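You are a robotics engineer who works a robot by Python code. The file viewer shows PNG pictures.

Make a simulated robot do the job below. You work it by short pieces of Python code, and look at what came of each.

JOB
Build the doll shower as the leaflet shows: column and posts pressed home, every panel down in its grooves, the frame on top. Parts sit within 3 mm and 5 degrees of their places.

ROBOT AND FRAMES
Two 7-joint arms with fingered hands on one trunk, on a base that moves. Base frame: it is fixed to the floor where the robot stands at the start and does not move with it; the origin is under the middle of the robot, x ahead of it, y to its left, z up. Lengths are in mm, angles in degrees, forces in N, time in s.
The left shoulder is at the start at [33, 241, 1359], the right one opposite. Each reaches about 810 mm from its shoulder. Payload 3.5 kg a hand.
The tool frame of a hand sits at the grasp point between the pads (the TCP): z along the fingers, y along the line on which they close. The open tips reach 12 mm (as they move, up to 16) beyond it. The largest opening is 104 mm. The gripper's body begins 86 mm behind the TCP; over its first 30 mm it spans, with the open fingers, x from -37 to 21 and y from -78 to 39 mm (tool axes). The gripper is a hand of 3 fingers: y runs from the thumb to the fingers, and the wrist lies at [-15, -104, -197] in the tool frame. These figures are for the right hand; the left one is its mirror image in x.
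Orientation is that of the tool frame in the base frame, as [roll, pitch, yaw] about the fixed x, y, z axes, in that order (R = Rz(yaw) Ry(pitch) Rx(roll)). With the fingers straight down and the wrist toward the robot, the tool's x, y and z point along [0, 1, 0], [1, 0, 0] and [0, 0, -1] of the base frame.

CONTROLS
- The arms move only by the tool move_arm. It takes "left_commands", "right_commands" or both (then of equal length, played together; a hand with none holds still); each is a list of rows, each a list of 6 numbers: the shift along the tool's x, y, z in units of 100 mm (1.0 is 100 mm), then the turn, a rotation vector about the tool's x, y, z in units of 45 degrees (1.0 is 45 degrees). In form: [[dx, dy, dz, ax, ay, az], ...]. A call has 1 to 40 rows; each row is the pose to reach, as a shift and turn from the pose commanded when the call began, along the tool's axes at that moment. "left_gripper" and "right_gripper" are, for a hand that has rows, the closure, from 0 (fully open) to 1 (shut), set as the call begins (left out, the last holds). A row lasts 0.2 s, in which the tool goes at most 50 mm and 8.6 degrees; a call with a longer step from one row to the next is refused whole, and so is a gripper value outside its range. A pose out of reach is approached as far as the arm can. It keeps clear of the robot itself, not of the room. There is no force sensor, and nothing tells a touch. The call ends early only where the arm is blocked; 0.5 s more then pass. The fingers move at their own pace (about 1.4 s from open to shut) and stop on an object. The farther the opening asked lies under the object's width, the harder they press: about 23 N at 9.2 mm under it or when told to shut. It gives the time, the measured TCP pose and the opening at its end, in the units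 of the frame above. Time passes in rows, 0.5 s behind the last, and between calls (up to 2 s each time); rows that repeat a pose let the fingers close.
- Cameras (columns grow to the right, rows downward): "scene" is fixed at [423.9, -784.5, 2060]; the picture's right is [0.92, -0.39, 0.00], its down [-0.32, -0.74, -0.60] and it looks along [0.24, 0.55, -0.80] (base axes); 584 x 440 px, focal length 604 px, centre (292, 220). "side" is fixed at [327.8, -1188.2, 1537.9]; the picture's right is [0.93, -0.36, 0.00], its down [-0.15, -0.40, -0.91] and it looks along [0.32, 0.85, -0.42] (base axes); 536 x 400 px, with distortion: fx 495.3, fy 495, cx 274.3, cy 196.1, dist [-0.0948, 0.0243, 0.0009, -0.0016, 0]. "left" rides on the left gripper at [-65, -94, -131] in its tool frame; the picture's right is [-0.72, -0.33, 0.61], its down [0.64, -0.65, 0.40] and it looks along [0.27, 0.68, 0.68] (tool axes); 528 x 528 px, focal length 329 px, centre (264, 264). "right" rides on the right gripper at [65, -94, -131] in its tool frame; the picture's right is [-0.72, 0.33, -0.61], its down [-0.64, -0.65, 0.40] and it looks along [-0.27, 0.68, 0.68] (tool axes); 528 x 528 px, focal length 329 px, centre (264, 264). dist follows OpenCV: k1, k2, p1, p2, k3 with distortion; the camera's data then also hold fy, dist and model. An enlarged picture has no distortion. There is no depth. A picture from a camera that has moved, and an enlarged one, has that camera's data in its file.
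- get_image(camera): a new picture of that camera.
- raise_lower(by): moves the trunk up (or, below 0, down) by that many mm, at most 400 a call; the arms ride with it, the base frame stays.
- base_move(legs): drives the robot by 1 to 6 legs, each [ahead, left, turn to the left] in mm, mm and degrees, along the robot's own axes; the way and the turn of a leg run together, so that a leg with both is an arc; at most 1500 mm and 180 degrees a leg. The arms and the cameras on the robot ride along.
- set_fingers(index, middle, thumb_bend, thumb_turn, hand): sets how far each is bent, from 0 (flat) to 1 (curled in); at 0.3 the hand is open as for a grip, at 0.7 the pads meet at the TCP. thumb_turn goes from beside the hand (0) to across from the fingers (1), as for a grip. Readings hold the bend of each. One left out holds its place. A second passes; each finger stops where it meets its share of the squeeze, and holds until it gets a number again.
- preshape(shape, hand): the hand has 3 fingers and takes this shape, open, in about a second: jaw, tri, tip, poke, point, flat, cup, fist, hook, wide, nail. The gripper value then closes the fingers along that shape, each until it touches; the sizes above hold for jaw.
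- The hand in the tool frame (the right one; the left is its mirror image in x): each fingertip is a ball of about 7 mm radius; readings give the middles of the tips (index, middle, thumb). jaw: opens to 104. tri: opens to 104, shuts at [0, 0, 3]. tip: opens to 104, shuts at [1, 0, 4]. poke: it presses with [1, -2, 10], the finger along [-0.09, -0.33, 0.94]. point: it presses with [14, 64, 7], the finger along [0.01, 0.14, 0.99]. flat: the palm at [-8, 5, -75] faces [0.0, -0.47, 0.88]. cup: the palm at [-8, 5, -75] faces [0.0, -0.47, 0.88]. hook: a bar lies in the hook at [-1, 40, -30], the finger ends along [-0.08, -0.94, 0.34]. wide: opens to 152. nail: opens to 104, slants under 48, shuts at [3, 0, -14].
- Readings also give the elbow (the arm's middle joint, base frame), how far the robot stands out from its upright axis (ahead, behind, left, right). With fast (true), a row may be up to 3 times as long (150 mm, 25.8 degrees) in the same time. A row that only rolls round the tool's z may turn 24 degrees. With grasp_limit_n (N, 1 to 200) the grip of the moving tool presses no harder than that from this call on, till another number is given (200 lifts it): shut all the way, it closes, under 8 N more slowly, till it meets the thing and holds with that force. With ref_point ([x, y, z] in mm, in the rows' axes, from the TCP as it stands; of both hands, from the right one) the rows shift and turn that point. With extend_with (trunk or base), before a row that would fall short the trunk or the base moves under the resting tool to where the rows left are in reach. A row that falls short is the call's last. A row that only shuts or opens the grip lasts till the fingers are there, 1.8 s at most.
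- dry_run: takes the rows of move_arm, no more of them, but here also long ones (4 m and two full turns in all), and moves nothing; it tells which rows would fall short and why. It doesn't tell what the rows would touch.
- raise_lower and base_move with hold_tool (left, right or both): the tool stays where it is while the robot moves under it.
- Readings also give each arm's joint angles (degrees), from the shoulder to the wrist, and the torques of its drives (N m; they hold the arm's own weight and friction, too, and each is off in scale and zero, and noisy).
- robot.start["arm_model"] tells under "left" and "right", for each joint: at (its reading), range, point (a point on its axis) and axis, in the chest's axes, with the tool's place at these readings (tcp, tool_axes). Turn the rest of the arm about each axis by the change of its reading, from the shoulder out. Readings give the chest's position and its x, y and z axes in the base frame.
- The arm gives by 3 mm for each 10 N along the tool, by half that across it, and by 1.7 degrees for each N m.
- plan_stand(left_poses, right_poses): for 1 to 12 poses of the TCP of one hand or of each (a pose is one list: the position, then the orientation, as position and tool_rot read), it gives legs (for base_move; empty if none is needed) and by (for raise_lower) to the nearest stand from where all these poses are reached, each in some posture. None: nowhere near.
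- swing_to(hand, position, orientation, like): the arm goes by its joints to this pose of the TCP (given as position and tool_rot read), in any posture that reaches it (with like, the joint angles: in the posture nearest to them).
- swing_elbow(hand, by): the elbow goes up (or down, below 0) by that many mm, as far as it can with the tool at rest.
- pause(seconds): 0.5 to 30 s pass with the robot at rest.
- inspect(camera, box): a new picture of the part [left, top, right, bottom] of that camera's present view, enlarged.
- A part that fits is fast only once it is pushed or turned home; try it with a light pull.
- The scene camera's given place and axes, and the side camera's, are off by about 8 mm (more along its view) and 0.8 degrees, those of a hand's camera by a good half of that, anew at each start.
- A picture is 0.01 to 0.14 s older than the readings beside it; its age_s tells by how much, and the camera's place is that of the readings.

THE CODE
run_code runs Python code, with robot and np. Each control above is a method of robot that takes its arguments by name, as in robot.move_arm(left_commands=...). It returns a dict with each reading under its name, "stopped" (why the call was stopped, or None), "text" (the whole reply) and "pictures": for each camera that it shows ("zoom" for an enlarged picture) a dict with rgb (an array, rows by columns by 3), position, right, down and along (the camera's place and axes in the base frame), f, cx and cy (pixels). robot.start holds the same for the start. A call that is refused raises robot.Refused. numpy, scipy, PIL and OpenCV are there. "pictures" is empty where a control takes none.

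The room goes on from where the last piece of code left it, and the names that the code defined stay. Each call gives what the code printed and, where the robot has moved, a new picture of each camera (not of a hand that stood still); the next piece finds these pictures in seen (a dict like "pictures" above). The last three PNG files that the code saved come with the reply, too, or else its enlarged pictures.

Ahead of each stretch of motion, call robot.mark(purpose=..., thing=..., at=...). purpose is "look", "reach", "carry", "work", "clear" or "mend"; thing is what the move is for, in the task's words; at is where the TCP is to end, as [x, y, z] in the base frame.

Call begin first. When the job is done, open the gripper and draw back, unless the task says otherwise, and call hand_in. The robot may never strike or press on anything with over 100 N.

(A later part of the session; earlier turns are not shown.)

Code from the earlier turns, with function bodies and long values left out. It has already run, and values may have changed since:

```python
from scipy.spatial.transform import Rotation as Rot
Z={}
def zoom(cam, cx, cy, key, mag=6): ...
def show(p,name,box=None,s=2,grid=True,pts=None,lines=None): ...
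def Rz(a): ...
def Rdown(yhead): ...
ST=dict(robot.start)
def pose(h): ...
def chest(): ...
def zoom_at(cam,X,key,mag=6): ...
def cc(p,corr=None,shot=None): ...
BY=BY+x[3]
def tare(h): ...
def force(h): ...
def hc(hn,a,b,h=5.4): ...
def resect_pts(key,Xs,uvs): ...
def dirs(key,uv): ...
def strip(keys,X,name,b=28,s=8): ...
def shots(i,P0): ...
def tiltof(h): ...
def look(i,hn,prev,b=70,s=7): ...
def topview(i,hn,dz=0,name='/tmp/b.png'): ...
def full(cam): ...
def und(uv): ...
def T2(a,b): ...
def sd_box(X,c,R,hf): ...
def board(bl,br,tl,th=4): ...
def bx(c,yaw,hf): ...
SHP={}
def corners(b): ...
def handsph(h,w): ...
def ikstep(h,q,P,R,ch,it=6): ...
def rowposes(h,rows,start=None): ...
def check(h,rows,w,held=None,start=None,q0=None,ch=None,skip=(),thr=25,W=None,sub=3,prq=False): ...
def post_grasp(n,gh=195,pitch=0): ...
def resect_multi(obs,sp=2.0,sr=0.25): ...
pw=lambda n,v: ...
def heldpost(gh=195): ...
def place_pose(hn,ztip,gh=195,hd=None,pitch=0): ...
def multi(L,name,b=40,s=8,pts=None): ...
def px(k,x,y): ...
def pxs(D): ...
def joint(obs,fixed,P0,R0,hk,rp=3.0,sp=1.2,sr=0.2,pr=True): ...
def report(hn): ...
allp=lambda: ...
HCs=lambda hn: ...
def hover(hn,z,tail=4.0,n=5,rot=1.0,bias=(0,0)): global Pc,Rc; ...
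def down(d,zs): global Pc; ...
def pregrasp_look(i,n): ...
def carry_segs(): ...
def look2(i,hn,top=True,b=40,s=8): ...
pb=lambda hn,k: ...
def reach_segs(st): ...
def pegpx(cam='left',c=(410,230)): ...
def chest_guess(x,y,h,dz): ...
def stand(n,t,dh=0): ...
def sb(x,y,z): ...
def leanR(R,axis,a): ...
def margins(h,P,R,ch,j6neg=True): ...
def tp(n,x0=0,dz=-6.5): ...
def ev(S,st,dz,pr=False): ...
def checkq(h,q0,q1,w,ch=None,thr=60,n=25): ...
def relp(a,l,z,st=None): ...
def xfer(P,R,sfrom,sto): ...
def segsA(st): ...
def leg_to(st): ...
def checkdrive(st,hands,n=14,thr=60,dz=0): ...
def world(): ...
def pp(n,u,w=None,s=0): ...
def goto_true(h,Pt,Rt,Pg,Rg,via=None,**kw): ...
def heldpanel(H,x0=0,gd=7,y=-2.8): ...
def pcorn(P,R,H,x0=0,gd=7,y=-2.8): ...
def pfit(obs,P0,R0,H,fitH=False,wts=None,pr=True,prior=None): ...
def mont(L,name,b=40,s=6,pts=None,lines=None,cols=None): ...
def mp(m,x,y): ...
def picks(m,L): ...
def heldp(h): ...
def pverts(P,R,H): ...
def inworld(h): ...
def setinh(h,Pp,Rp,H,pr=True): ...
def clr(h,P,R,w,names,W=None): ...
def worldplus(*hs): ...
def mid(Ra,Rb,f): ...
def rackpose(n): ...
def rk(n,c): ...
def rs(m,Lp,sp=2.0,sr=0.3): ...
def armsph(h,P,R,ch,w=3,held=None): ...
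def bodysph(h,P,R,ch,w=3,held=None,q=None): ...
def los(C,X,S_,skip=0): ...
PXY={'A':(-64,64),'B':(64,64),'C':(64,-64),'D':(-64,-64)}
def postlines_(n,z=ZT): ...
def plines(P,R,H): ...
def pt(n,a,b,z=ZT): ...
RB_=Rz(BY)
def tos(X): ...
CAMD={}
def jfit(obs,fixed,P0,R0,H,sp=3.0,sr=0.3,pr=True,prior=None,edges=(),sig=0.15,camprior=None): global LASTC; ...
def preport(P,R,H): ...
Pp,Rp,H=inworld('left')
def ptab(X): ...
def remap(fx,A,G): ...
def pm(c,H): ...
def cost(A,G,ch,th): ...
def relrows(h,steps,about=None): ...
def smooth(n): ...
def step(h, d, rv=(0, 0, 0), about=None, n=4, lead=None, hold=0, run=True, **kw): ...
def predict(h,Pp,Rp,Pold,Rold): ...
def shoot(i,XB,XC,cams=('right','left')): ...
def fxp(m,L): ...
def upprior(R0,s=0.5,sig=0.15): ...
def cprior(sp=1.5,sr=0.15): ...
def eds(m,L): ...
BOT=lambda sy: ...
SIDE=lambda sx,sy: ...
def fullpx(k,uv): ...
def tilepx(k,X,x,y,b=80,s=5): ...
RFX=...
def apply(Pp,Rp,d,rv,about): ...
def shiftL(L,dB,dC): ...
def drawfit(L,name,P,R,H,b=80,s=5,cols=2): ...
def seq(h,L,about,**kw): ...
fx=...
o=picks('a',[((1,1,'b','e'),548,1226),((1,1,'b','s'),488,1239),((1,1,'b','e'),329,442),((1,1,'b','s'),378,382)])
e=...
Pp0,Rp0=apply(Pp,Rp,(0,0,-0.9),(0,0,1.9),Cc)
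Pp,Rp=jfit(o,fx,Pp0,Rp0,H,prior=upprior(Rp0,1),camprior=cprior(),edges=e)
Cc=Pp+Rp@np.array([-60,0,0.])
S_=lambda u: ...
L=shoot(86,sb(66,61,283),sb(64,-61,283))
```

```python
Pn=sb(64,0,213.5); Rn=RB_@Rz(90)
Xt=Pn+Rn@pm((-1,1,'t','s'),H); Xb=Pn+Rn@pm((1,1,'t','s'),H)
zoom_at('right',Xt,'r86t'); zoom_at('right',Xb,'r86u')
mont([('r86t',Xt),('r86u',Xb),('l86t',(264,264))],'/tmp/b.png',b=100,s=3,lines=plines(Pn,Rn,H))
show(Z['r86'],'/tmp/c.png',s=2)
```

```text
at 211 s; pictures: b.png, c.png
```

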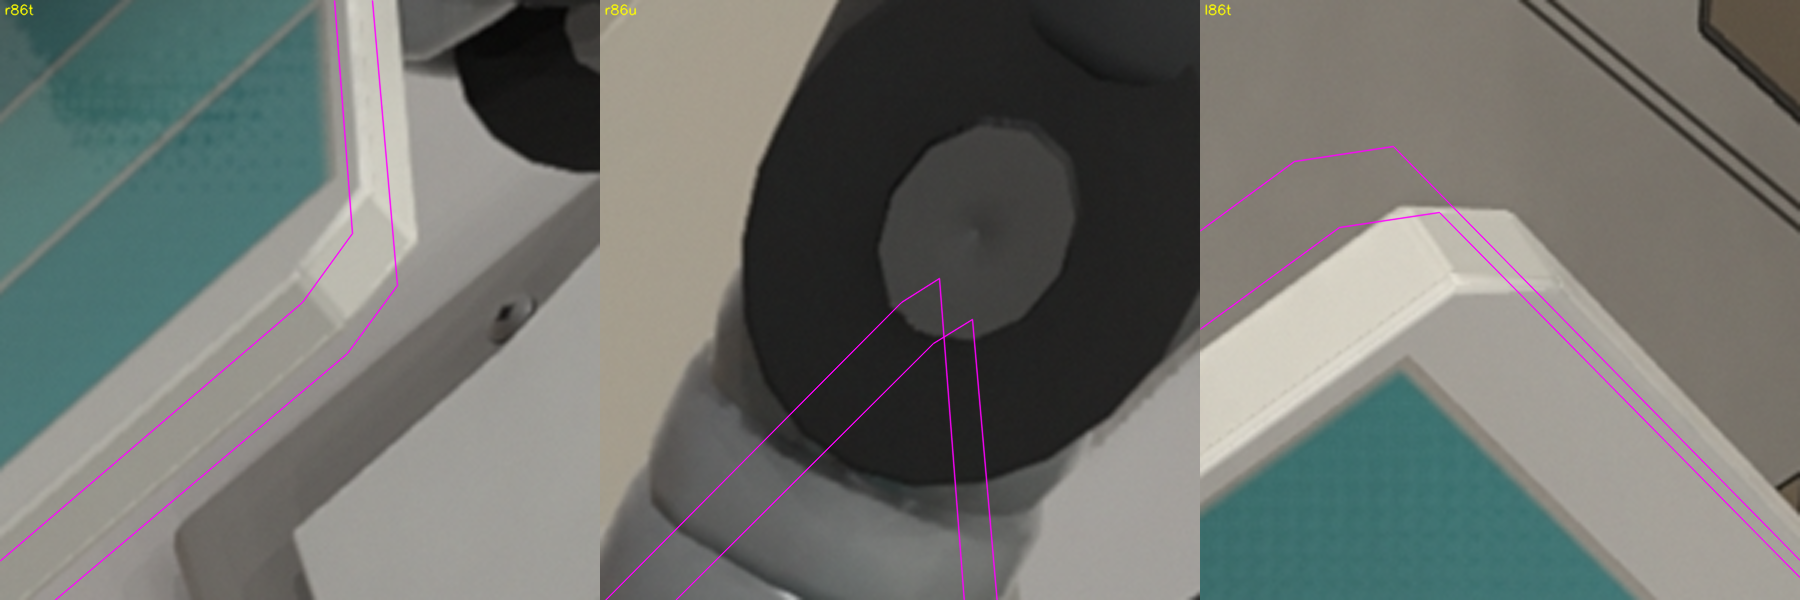

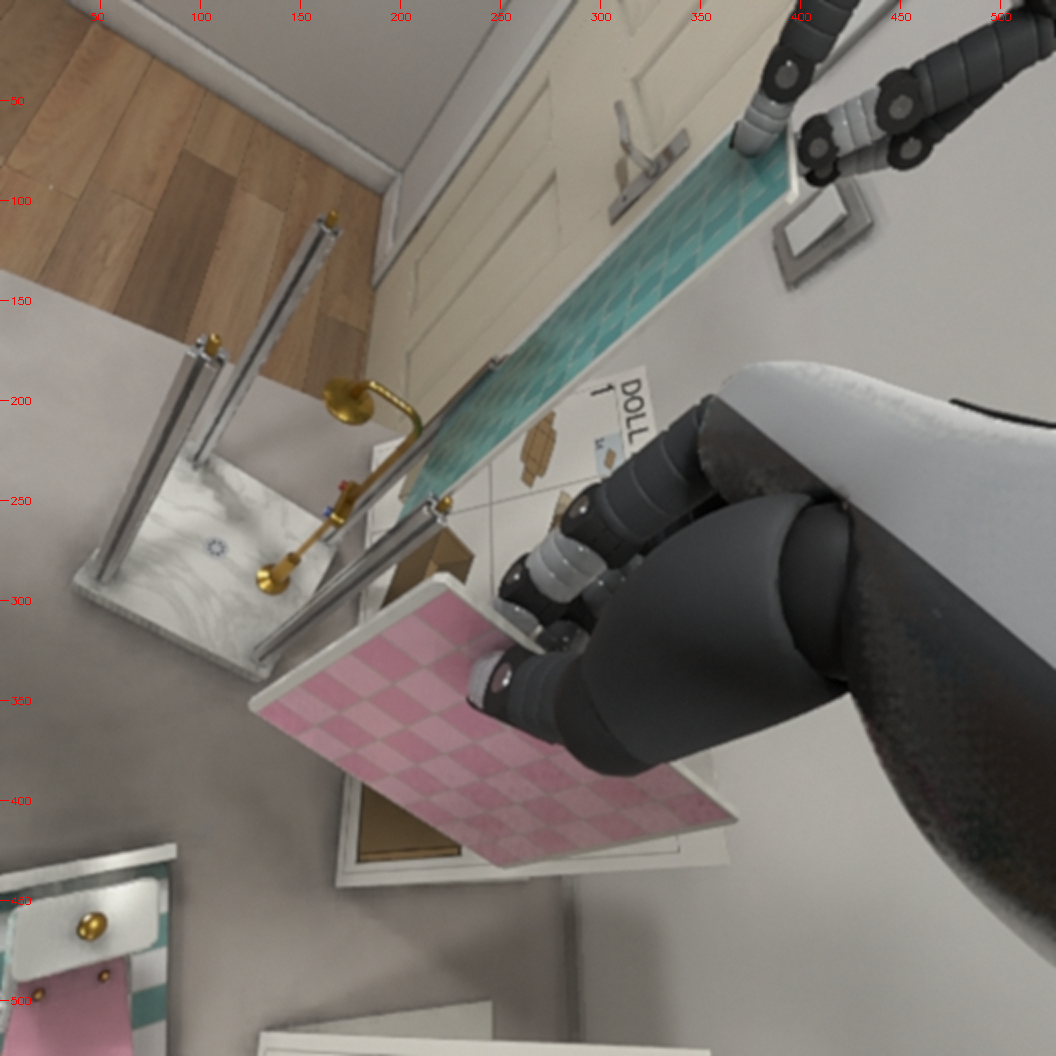

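```python
fx=fxp('a',[('C',-7,-7,561,340),('C',-2,-7,627,380),('C',2,-7,688,425),('C',7,-7,753,464),('C',-7,-2,586,280),('C',-7,2,611,229),('C',-7,7,634,171),('B',-7,-7,114,234),('B',-2,-7,165,268),('B',-7,7,162,123),
('C',-7,7,1735,432),('C',-2,7,1672,344),('C',-7,2,1823,382),('C',7,-7,1797,46),('C',7,-2,1712,96),('C',2,-7,1865,126),('B',-7,-7,1364,397),('B',-7,-2,1294,437),('B',-7,2,1232,468),('B',-2,-7,1327,313)])
o=picks('b',[((-1,1,'t','e'),368,197),((-1,1,'t','s'),300,275),((-1,-1,'t','e'),418,240),((-1,-1,'t','s'),347,322),((-1,1,'t','e'),1452,281),((-1,1,'t','s'),1563,285),((-1,-1,'t','e'),1408,205),((-1,-1,'t','s'),1512,210)])
def gprior(P,R):
    a=tos(P+R@np.array([-60,0,35.])); b=tos(P+R@np.array([60,0,35.]))
    return np.array([a[0]-64,b[0]-64,(a[1]+b[1])/2])*0.15/0.4
Pp,Rp=jfit(o,fx,Pn,Rn,H,prior=gprior,camprior=cprior()); preport(Pp,Rp,H)
print(tos(pose('left')[0]),ST['left_tool_rot'])
Pl_,Rl_=pose('left')
Wd=worldplus('right')
Pe=Pl_+RB_@np.array([0.8,0,-tos(Pp)[2]])
print(clr('left',Pe,Rl_,3,['neck','rod','head','postB','postC','pegB','pegC','pegD','pegA','held_right'],Wd))
```

```text
panel res [[-0.3, 0.0], [0.4, -0.3], [-0.5, 0.4], [0.4, -0.1], [0.1, 0.2], [-0.1, -0.4], [0.0, 0.3], [-0.1, -0.2]]
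fixed rms 0.10 [] edges []
 cam left [ 1.88  0.56 -0.73 -0.    0.14 -0.2 ]
 cam right [-1.72  0.39 -2.2   0.23 -0.13 -0.1 ]
  corner -1 bottom [ 64.27 -59.72 213.59] top [ 61.39 -61.27 490.87]
  corner 1 bottom [ 64.45  60.28 214.26] top [ 61.57  58.73 491.54]
  up [-0.6  -0.32] yaw 89.92
[ 61.82  -0.18 484.85] [-179.8, 0.4, 89.9]
{'neck': (-2.9, 'thumb'), 'rod': (1.8, 'thumb'), 'head': (33.0, 'thumb'), 'postB': (38.4, 'finger'), 'postC': (43.5, 'finger'), 'pegB': (43.3, 'finger'), 'pegC': (47.6, 'finger'), 'pegD': (98.2, 'thumb'), 'pegA': (101.6, 'thumb'), 'held_right': (115.9, 'cam')}
at 211 s; pictures: none, as the robot has not moved
```

```python
zoom_at('right',sb(25,0,252),'r86n',5)
q=cc(Z['r86n']); d=CAMD['right']; Q=Rot.from_rotvec(np.radians(d[3:])).as_matrix(); q=dict(q); q['position']=q['position']+d[:3]
for a in('right','down','along'): q[a]=Q@q[a]
q['cam']='fit'; Z['r86n*']=q
gl=[(sb(x,0,220),sb(x,0,290)) for x in range(0,70,10)]+[(sb(0,0,z),sb(62.5,0,z)) for z in range(220,300,10)]
mont([('r86n*',(264,264))],'/tmp/a.png',b=264,s=2,lines=gl)
```

```text
at 211 s; pictures: a.png
```

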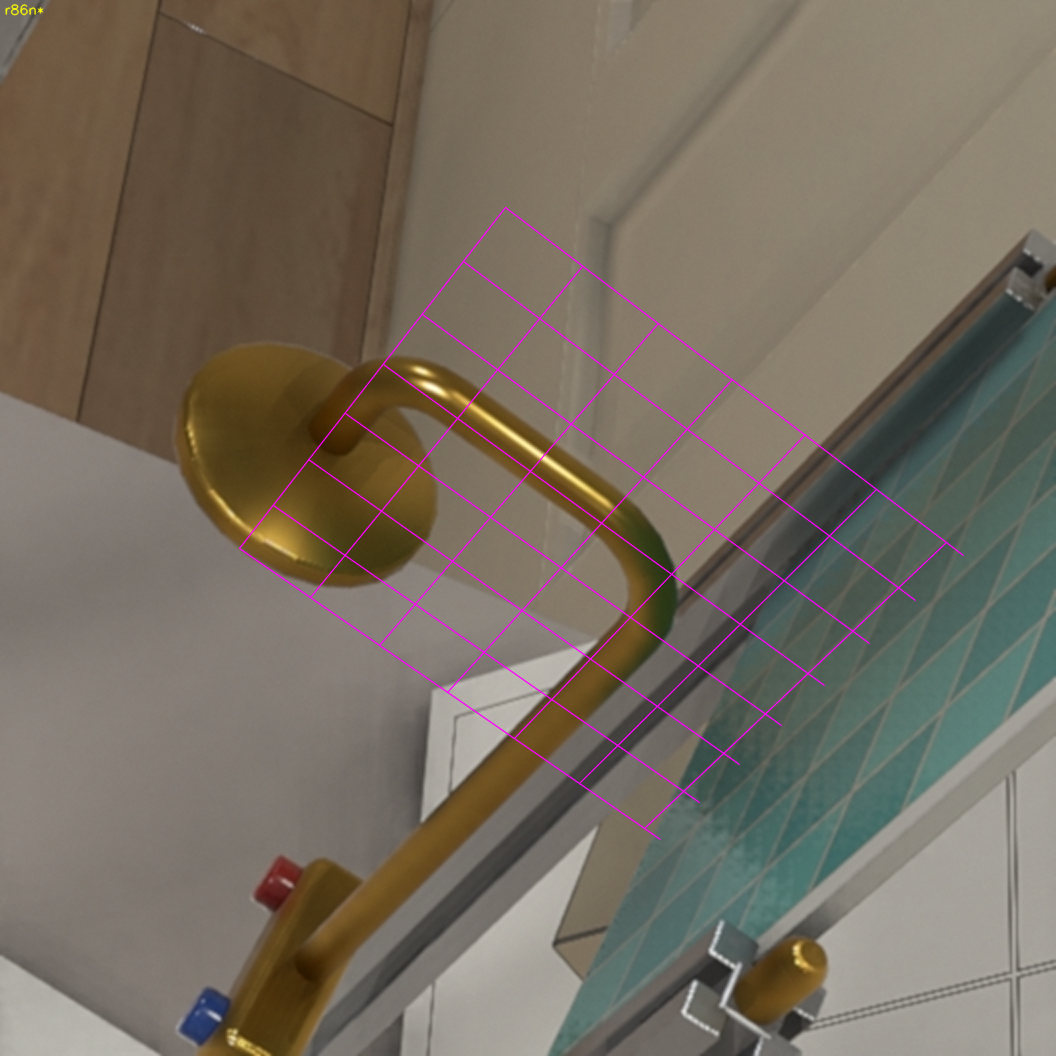

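```python
tare('left')
seq('left',[((1.2,0.6,-8),(0,0,0)),((2.4,1.2,-25),(0,0,0)),((2.5,1.3,-48),(0,0,0)),((2.5,1.3,-72),(0,0,0)),((2.5,1.3,-95),(0,0,0)),((2.5,1.3,-112),(0,0,0))],pose('left')[0]); F=force('left'); print(F)
zoom('left',361,262,'l87t'); L=shoot(87,sb(66,61,283),sb(64,-61,283))
mont(L,'/tmp/a.png',b=80,s=3,cols=4); mont([('l86t',(264,264)),('l87t',(264,264))],'/tmp/c.png',b=100,s=2)
```

```text
t 212.8 moved [   6.1    2.2 -115.3] now [ 67.9   2.  369.5] tips [[-6.3, 4.0, 5.3], [10.1, 6.7, 2.8], [-0.8, -7.4, 3.3]]
  force on the world ~ [ 1.8 -0.2  2.9] res [-0.4 -0.1  0.4  0.4 -0.2 -0.1 -0. ]
[ 1.75 -0.21  2.93]
at 213 s; pictures: scene, left, side, a.png, c.png
```

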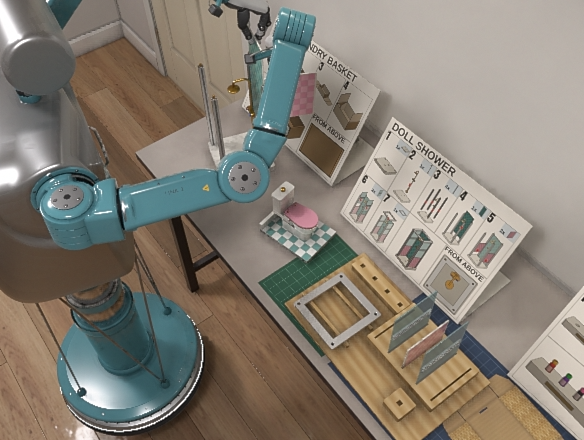

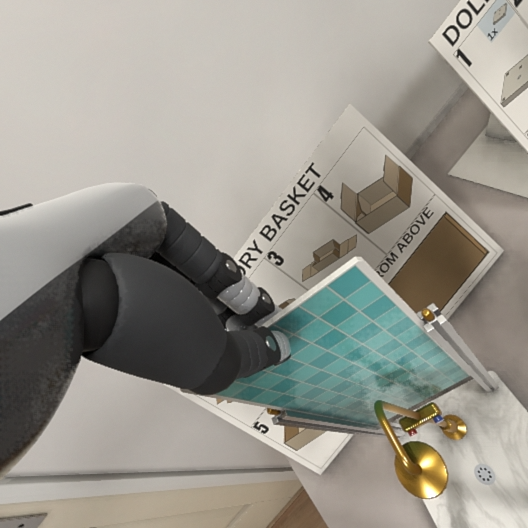

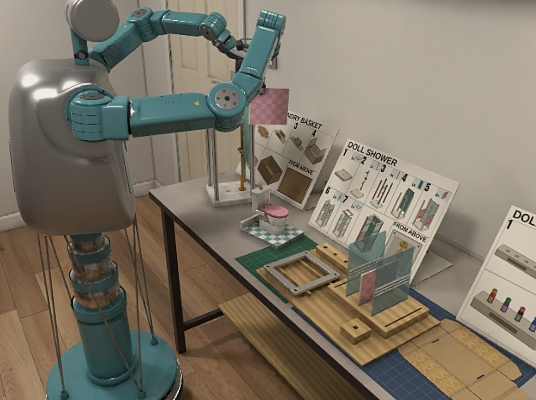

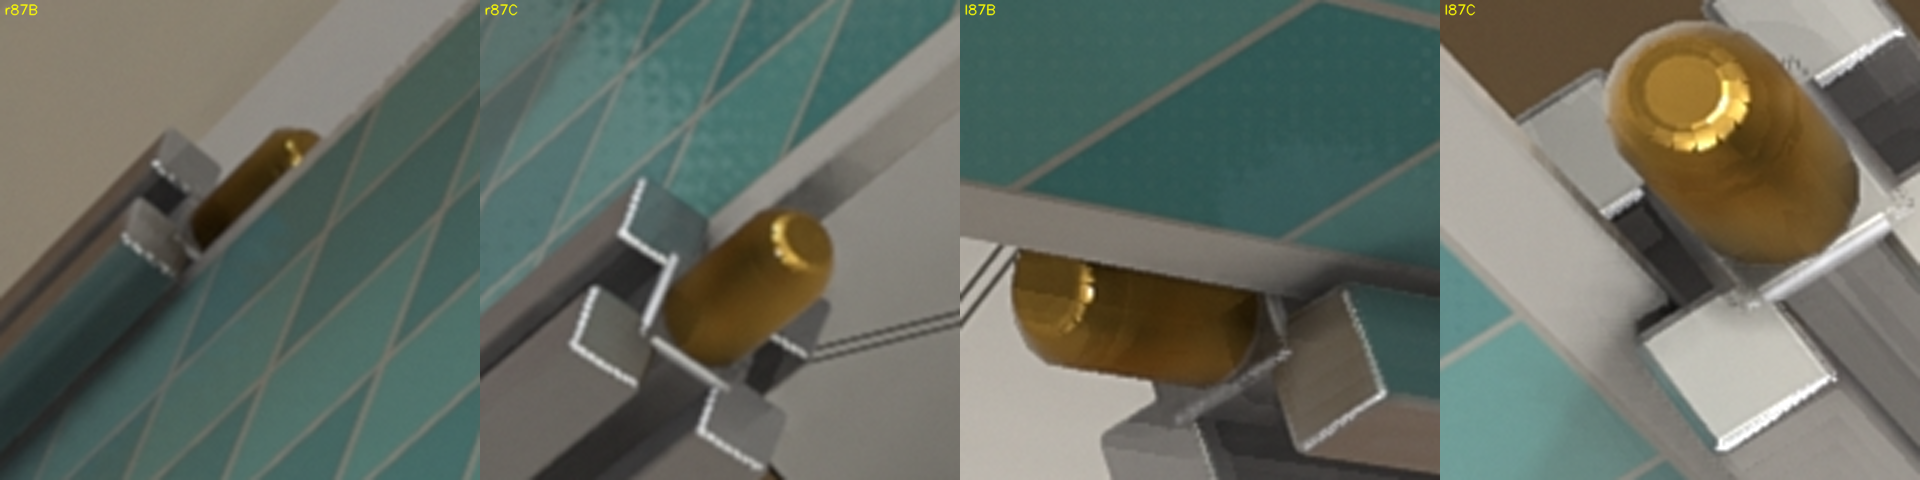

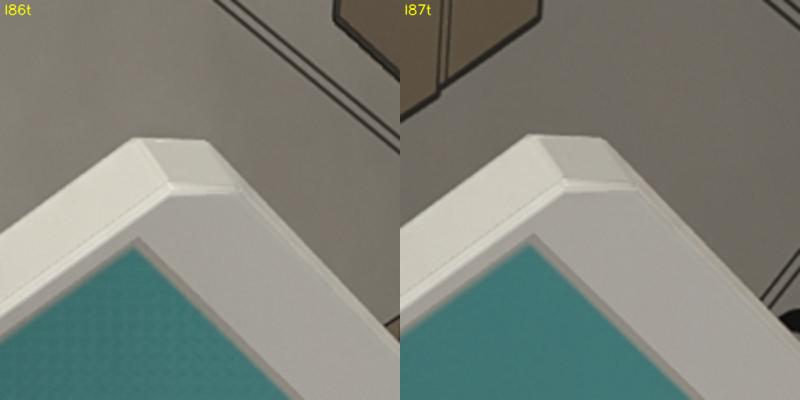

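```python
fx=fxp('a',[('C',-7,-7,571,344),('C',-2,-7,638,385),('C',2,-7,698,430),('C',7,-7,763,469),('C',-7,-2,595,285),('C',-7,2,620,233),('C',-7,7,643,176),('B',-7,-7,122,239),('B',-2,-7,173,275),('B',-7,7,170,128),
('C',-7,7,1718,453),('C',-2,7,1635,336),('C',-7,2,1838,378),('C',2,-7,1905,35),('B',-7,-7,1388,397),('B',-7,-2,1301,452),('B',-2,-7,1347,285)])
Pn=sb(64,0,100); Xt=Pn+Rn@pm((-1,1,'t','s'),H); zoom_at('right',Xt,'r87t')
mont([('r87t',Xt),('l87t',(264,264))],'/tmp/b.png',b=100,s=3)
```

```text
at 213 s; pictures: b.png
```

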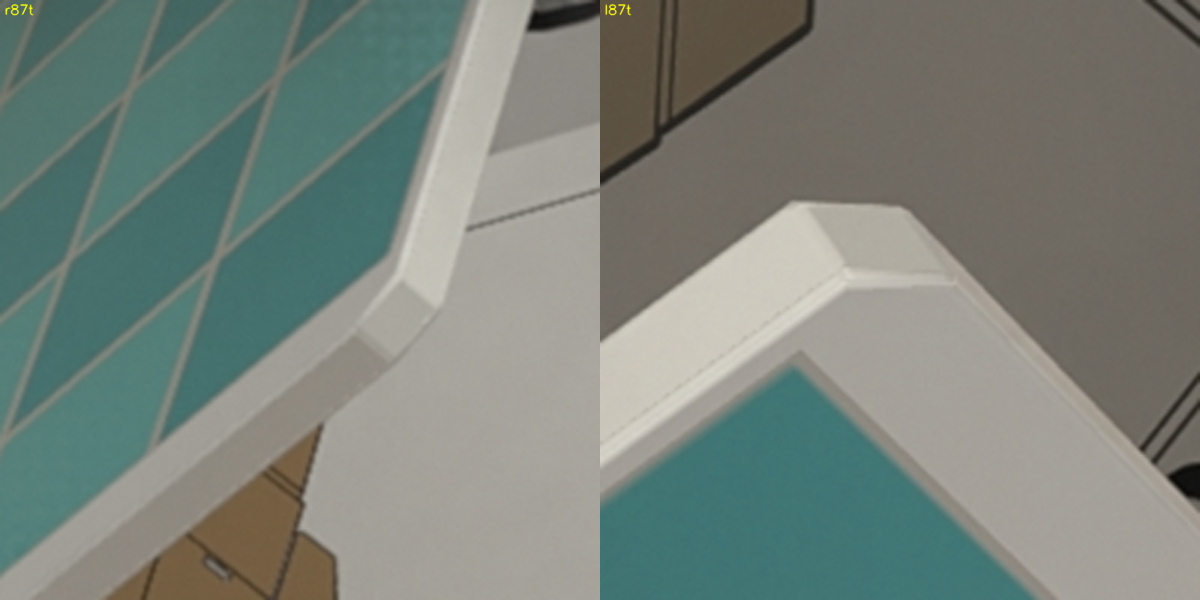

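```python
o=picks('b',[((-1,1,'t','e'),400,277),((-1,1,'t','s'),355,328),((-1,-1,'t','e'),443,305),((-1,-1,'t','s'),395,360),((-1,1,'t','e'),846,277),((-1,1,'t','s'),955,281),((-1,-1,'t','e'),797,200),((-1,-1,'t','s'),905,206)])
Pp,Rp=jfit(o,fx,Pn,Rn,H,prior=gprior,camprior=cprior(2.5,0.2)); preport(Pp,Rp,H)
```

```text
panel res [[-0.2, 0.0], [0.3, -0.1], [-0.4, 0.2], [0.2, -0.1], [0.1, 0.2], [-0.1, -0.3], [0.1, 0.4], [-0.1, -0.2]]
fixed rms 0.09 [] edges []
 cam left [-0.36  0.51  0.12  0.07  0.2  -0.22]
 cam right [-2.22  0.11 -1.86  0.23 -0.09 -0.08]
  corner -1 bottom [ 63.69 -60.05 100.13] top [ 65.27 -59.32 377.42]
  corner 1 bottom [63.89 59.95 99.81] top [ 65.47  60.68 377.1 ]
  up [0.33 0.15] yaw 89.9
at 213 s; pictures: none, as the robot has not moved
```

```python
seq('left',[((-0.7,-0.3,-9),(0,0,0)),((-1.4,-0.7,-28),(0,0,0)),((-1.6,-0.8,-50),(0,0,0)),((-1.6,-0.8,-70),(0,0,0)),((-1.6,-0.8,-84),(0,0,0)),((-1.6,-0.8,-91),(0,0,0)),((-1.6,-0.8,-94),(0,0,0))],pose('left')[0]); F=force('left')
zoom('left',361,262,'l88t'); L=shoot(88,sb(64,61,280),sb(64,-61,280))
mont(L,'/tmp/a.png',b=120,s=2,cols=4); Z['r88']=full('right'); show(Z['r88'],'/tmp/c.png',s=2)
```

```text
t 214.4 moved [ -2.9  -1.7 -93.2] now [ 65.    0.3 276.3] tips [[-6.3, 4.0, 5.3], [11.0, 6.1, 3.4], [-0.8, -7.4, 3.3]]
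  force on the world ~ [-2.2  1.1  3. ] res [-0.3  0.1  0.3  0.5 -0.3 -0.1 -0. ]
at 214 s; pictures: scene, left, side, a.png, c.png
```

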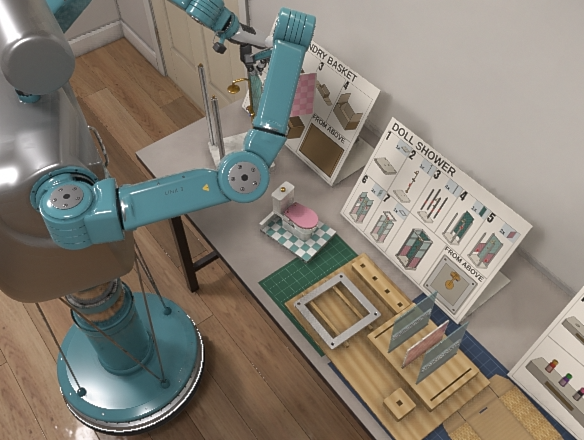

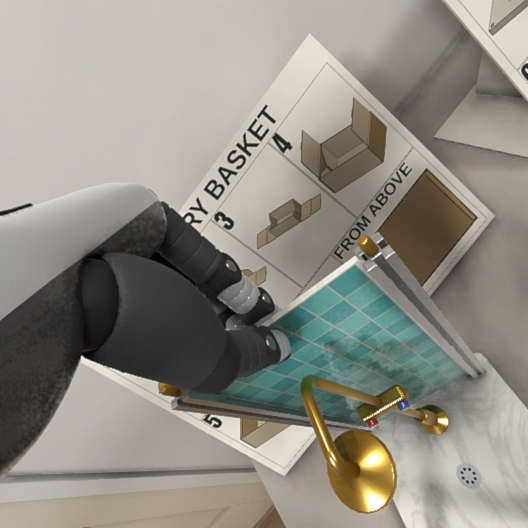

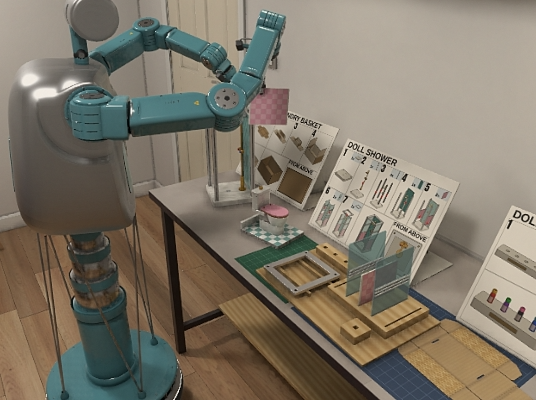

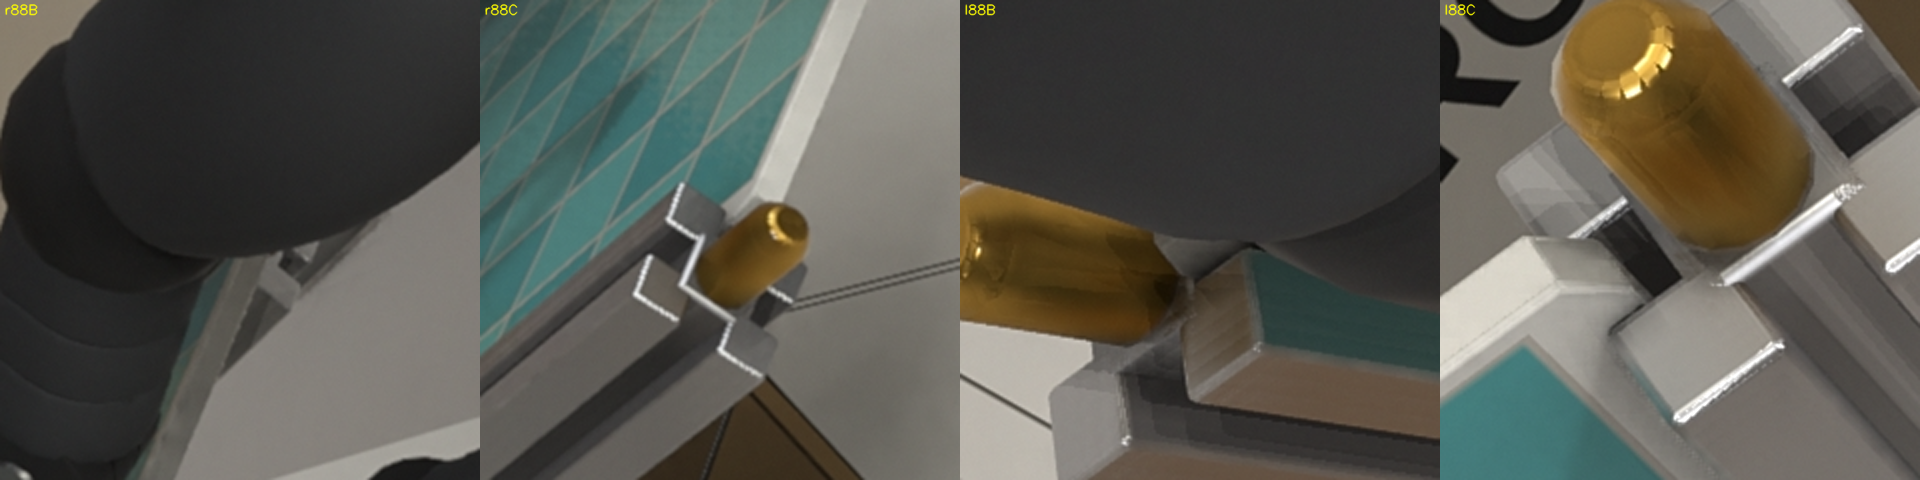

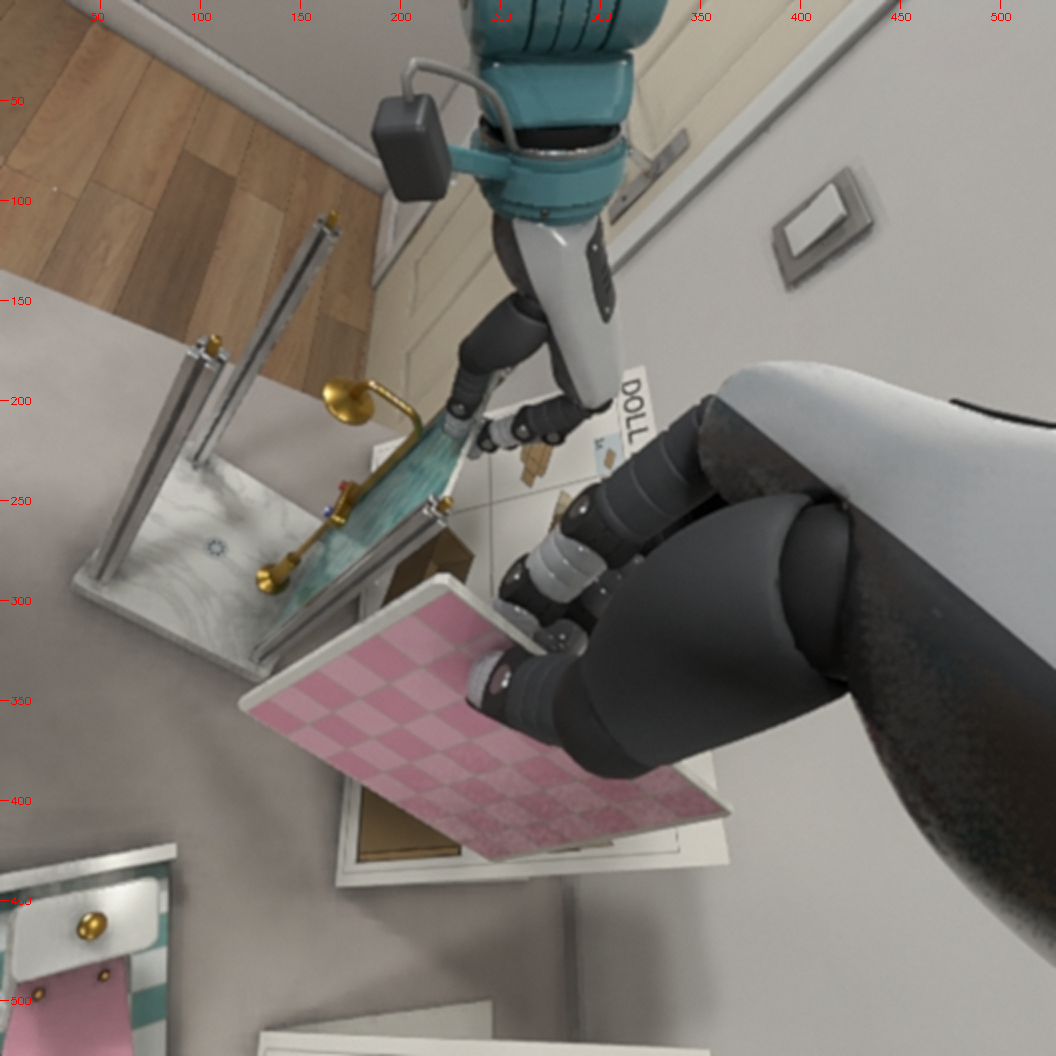

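```python
tare('left')
robot.mark(purpose='work',thing='green back panel',at=[float(v) for v in np.round(sb(65,0,269))])
seq('left',[((0.2,0,-3),(0,0,0)),((0.3,0,-6),(0,0,0)),((0.3,0,-7.8),(0,0,0))],pose('left')[0]); F=force('left')
L=shoot(89,sb(64,61,280),sb(64,-61,280)); zoom_at('left',sb(62,-45,0),'l89f'); zoom_at('right',sb(62,-20,0),'r89f')
mont([L[1],L[3],('l89f',sb(62,-45,0)),('r89f',sb(62,-20,0))],'/tmp/a.png',b=120,s=3,cols=2,lines=[(sb(62.5,-57,0),sb(62.5,57,0))])
```

```text
t 215.3 moved [ 0.4  0.5 -6.2] now [ 65.4   0.8 270.1] tips [[-6.6, 4.1, 4.2], [11.0, 6.1, 3.4], [-0.8, -7.4, 3.3]]
  force on the world ~ [ 0.7 -1.9 -2.5] res [-0.1 -0.8  0.1 -0.5  0.2 -0.1 -0. ]
at 215 s; pictures: scene, left, side, a.png
```

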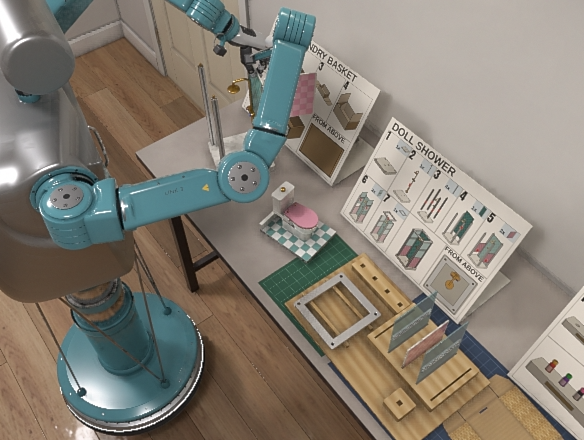

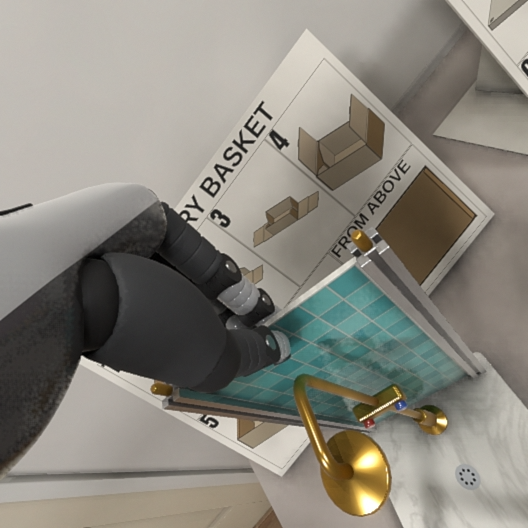

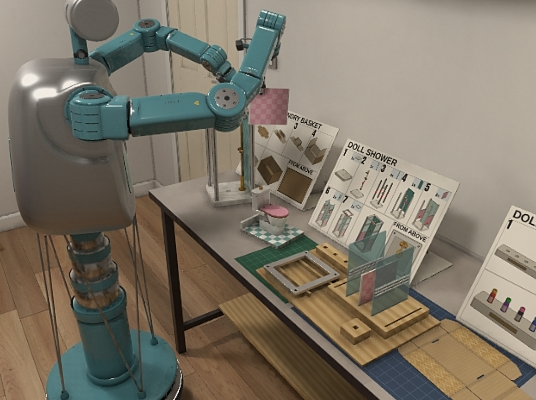

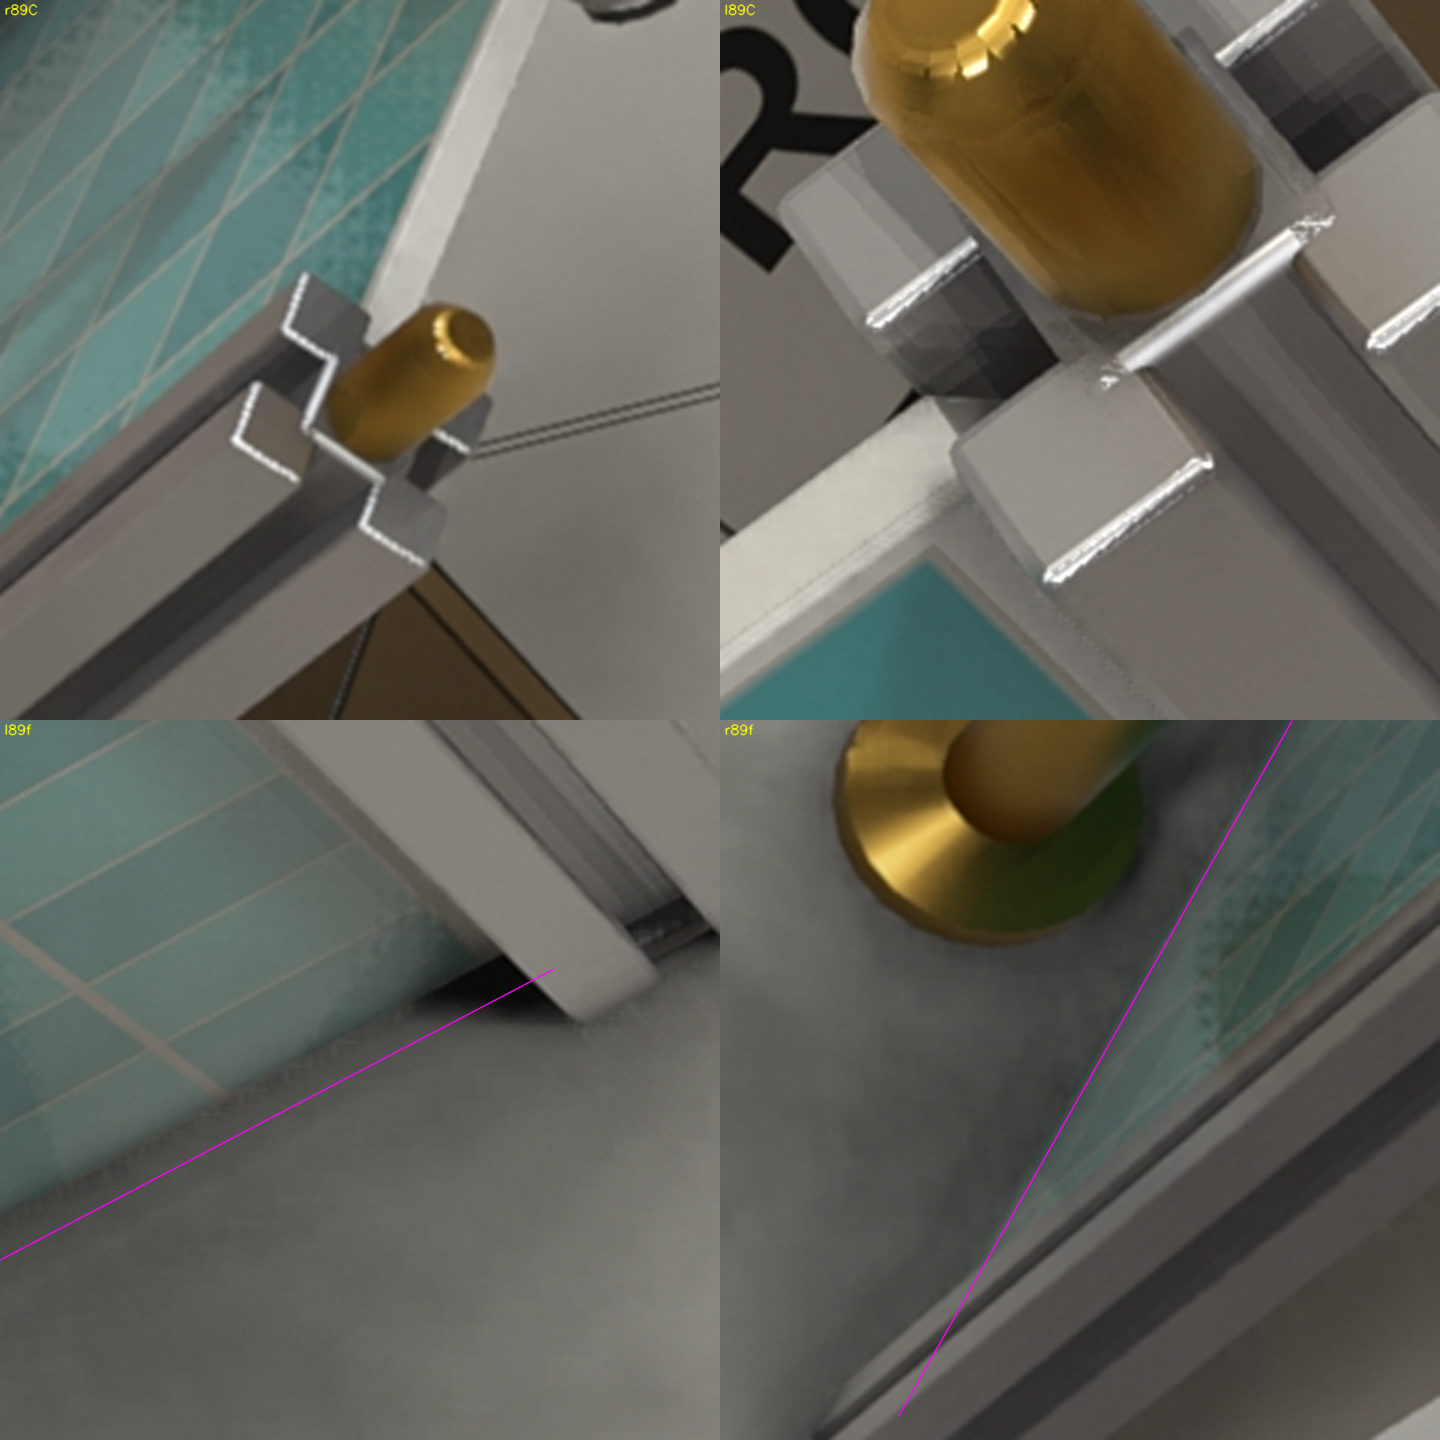

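```python
L=[]
for k,uv in zip('abcd',[(220,289),(121,353),(247,430),(365,406)]): zoom('right',uv[0],uv[1],'r89'+k); L.append(('r89'+k,(264,264)))
mont(L,'/tmp/a.png',b=75,s=3,cols=4)
```

```text
at 215 s; pictures: a.png
```

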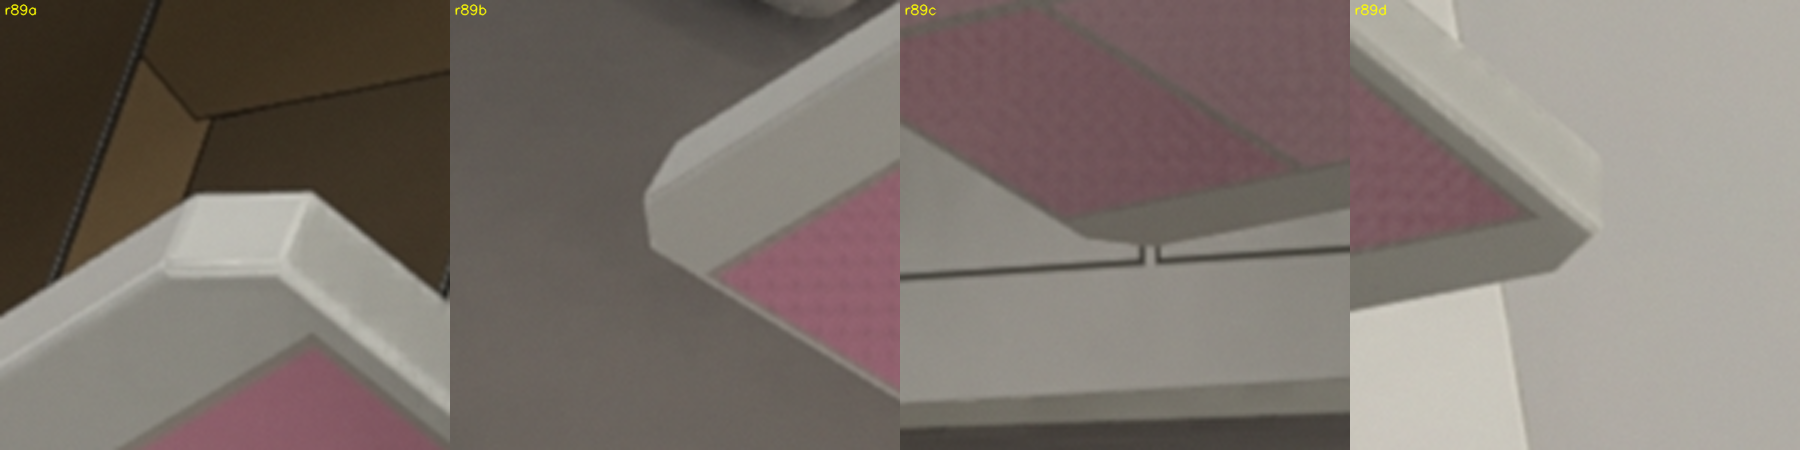

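```python
o=picks('a',[((1,1,'t','s'),166,268),((1,1,'t','e'),281,268),((1,-1,'t','s'),196,194),((1,-1,'t','e'),313,191),((1,1,'b','s'),643,198),((1,1,'b','e'),650,247),((1,-1,'b','s'),676,142),((-1,1,'b','e'),1082,237),((-1,1,'b','s'),1152,246),((-1,1,'t','s'),1555,271),((-1,1,'t','e'),1602,229),((-1,-1,'t','e'),1601,158)])
Pq,Rq,Hq=inworld('right'); Pq,Rq,Hq=pfit(o,Pq,Rq,109.2); setinh('right',Pq,Rq,Hq); preport(Pq,Rq,Hq)
print(tos(pose('right')[0]))
SHP['green']=((64,0,0),90,277.3)
Wd=world(); print({k:[np.round(a,0).tolist() for a in (v[0],v[2])] for k,v in Wd.items() if 'green' in k}); print(np.round(Wd['green'][1],2))
ch=chest()
PR_=sb(-22,-64,400); RR_=Rdown(BY+90)
SR,q=bodysph('right',PR_,RR_,ch,held=None); print(np.round(q))
for xyz,yw in [((-60,150,390),-90),((-20,150,390),-90),((-60,120,360),-90),((-100,120,380),-60),((-100,40,380),0),((-20,130,400),-100),((0,140,400),-90),((0,140,350),-90)]:
    P=sb(*xyz);R=Rdown(BY+yw); SL,q=bodysph('left',P,R,ch,w=40)
    Cc=P+R@np.array([-65,-94,-131.]); out=[]
    for X in (sb(-58,-64,282),sb(58,-64,282)):
        v=R.T@(X-Cc); al=v@[0.27,0.68,0.68]
        gb=np.array([list(sb(64,y,z))+[2] for y in np.linspace(-60,60,25) for z in (277,270,260)]+[list(sb(*PXY[n],z))+[9] for n in 'AB' for z in (270,280,288)])
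        out.append((los(Cc,X,SL,45),los(Cc,X,SR),np.round(264+329*np.array([v@[-0.72,-0.33,0.61],v@[0.64,-0.65,0.40]])/al).tolist(),round(np.linalg.norm(v))))
    dmin=(np.linalg.norm(SL[:,None,:3]-SR[None,:,:3],axis=2)-SL[:,None,3]-SR[None,:,3]).min()
    print(xyz,yw,np.round(q),out,'gap',round(dmin))
```

```text
res [[0.23, -0.35], [-0.05, 0.09], [0.19, -0.15], [-0.17, 0.36], [-0.34, 0.07], [0.3, -0.16], [-0.26, 0.03], [0.37, -0.12], [0.01, 0.12], [0.65, -0.06], [-0.46, 0.08], [-0.48, 0.09]] H 109.2
in tool: bottom [-21.91  -9.02 102.17] top [-30.74   3.07  -5.99] rot [ 6.19 -4.89  4.27]
  corner -1 bottom [ 138.27 -212.87  297.63] top [ 148.68 -202.1   405.8 ]
  corner 1 bottom [  19.01 -204.81  308.31] top [  29.42 -194.04  416.48]
  up [5.46 5.65] yaw 176.14
[  58.17 -196.9   405.15]
{'green': [[809.0, 376.0, 800.0], [60.0, 2.0, 139.0]]}
[[ 0.06 -1.    0.  ]
 [ 1.    0.06  0.  ]
 [ 0.    0.    1.  ]]
[116.   7. -86.  69. 118. -67. -19.]
(-60, 150, 390) -90 [ 124.   56. -102.   76.  138.  -94.  -71.] [(2, 90, [261.0, 212.0], 396), (-3, 83, [196.0, 274.0], 431)] gap 118
(-20, 150, 390) -90 [ 127.   46. -113.   62.  145.  -94.  -80.] [(6, 87, [285.0, 188.0], 391), (-4, 86, [217.0, 254.0], 415)] gap 113
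(-60, 120, 360) -90 [116.  57. -95.  83. 134. -89. -66.] [(10, 91, [252.0, 213.0], 354), (-3, 83, [181.0, 281.0], 393)] gap 96
(-100, 120, 380) -60 [ 132.   71. -105.  106.  125.  -74.  -31.] [(38, 92, [304.0, 187.0], 357), (3, 69, [225.0, 221.0], 418)] gap 109
(-100, 40, 380) 0 [ 156.   55. -124.  131.   92.  -66.   67.] [(41, 78, [434.0, 234.0], 269), (41, 22, [352.0, 163.0], 343)] gap 53
(-20, 130, 400) -100 [ 124.   41. -109.   57.  145. -100.  -85.] [(2, 83, [274.0, 221.0], 388), (0, 85, [211.0, 293.0], 408)] gap 92
(0, 140, 400) -90 [ 124.   41. -111.   54.  145.  -96.  -80.] [(3, 83, [307.0, 185.0], 388), (-4, 85, [236.0, 252.0], 407)] gap 105
(0, 140, 350) -90 [ 119.   45. -109.   60.  142.  -90.  -81.] [(12, 90, [281.0, 158.0], 358), (-7, 93, [206.0, 233.0], 379)] gap 114
at 215 s; pictures: none, as the robot has not moved
```

```python
SHP['green']=((64,0,138.6),90,277.3)
for xyz,yw in [((-110,90,380),-35),((-100,100,370),-45),((-90,110,360),-45),((-80,110,370),-50),((-60,130,360),-55),((-60,130,380),-45)]:
    P=sb(*xyz);R=Rdown(BY+yw); SL,q=bodysph('left',P,R,ch,w=12)
    Cc=P+R@np.array([-65,-94,-131.]); out=[]
    for X in (sb(-58,-64,282),sb(58,-64,282),sb(0,-64,0),sb(50,-64,110)):
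        v=R.T@(X-Cc); al=v@[0.27,0.68,0.68]
        out.append((los(Cc,X,SL,45),los(Cc,X,SR),np.round(264+329*np.array([v@[-0.72,-0.33,0.61],v@[0.64,-0.65,0.40]])/al).tolist(),round(np.linalg.norm(v))))
    dmin=(np.linalg.norm(SL[:,None,:3]-SR[None,:,:3],axis=2)-SL[:,None,3]-SR[None,:,3]).min()
    print(xyz,yw,np.round(q),out,'gap',round(dmin),np.round(tos(Cc)))
```

```text
(-110, 90, 380) -35 [ 80.  66. -39. 122.  96. -89.  13.] [(41, 90, [360.0, 182.0], 323), (32, 53, [272.0, 183.0], 395), (41, 157, [400.0, 282.0], 579), (38, 119, [343.0, 248.0], 510)] gap 93 [-224.   91.  511.]
(-100, 100, 370) -45 [ 80.  67. -42. 116. 101. -86.  -2.] [(41, 92, [339.0, 176.0], 325), (22, 62, [250.0, 193.0], 394), (41, 166, [386.0, 283.0], 575), (33, 129, [327.0, 255.0], 506)] gap 99 [-212.  121.  501.]
(-90, 110, 360) -45 [ 79.  67. -43. 113. 101. -85.  -5.] [(41, 92, [346.0, 158.0], 320), (27, 65, [253.0, 180.0], 386), (41, 170, [391.0, 275.0], 566), (36, 133, [331.0, 246.0], 497)] gap 106 [-202.  131.  491.]
(-80, 110, 370) -50 [102.  69. -70. 108. 110. -78. -14.] [(41, 90, [345.0, 169.0], 327), (23, 65, [253.0, 195.0], 389), (41, 167, [389.0, 282.0], 573), (34, 131, [330.0, 256.0], 502)] gap 101 [-190.  140.  501.]
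(-60, 130, 360) -55 [104.  67. -75. 100. 114. -78. -26.] [(41, 91, [346.0, 144.0], 332), (26, 73, [251.0, 183.0], 386), (41, 176, [390.0, 271.0], 569), (35, 143, [329.0, 247.0], 497)] gap 112 [-167.  170.  491.]
(-60, 130, 380) -45 [107.  68. -75. 103. 109. -77. -14.] [(41, 87, [391.0, 147.0], 334), (38, 65, [289.0, 171.0], 389), (41, 163, [416.0, 269.0], 580), (41, 130, [358.0, 239.0], 506)] gap 115 [-172.  151.  511.]
at 215 s; pictures: none, as the robot has not moved
```

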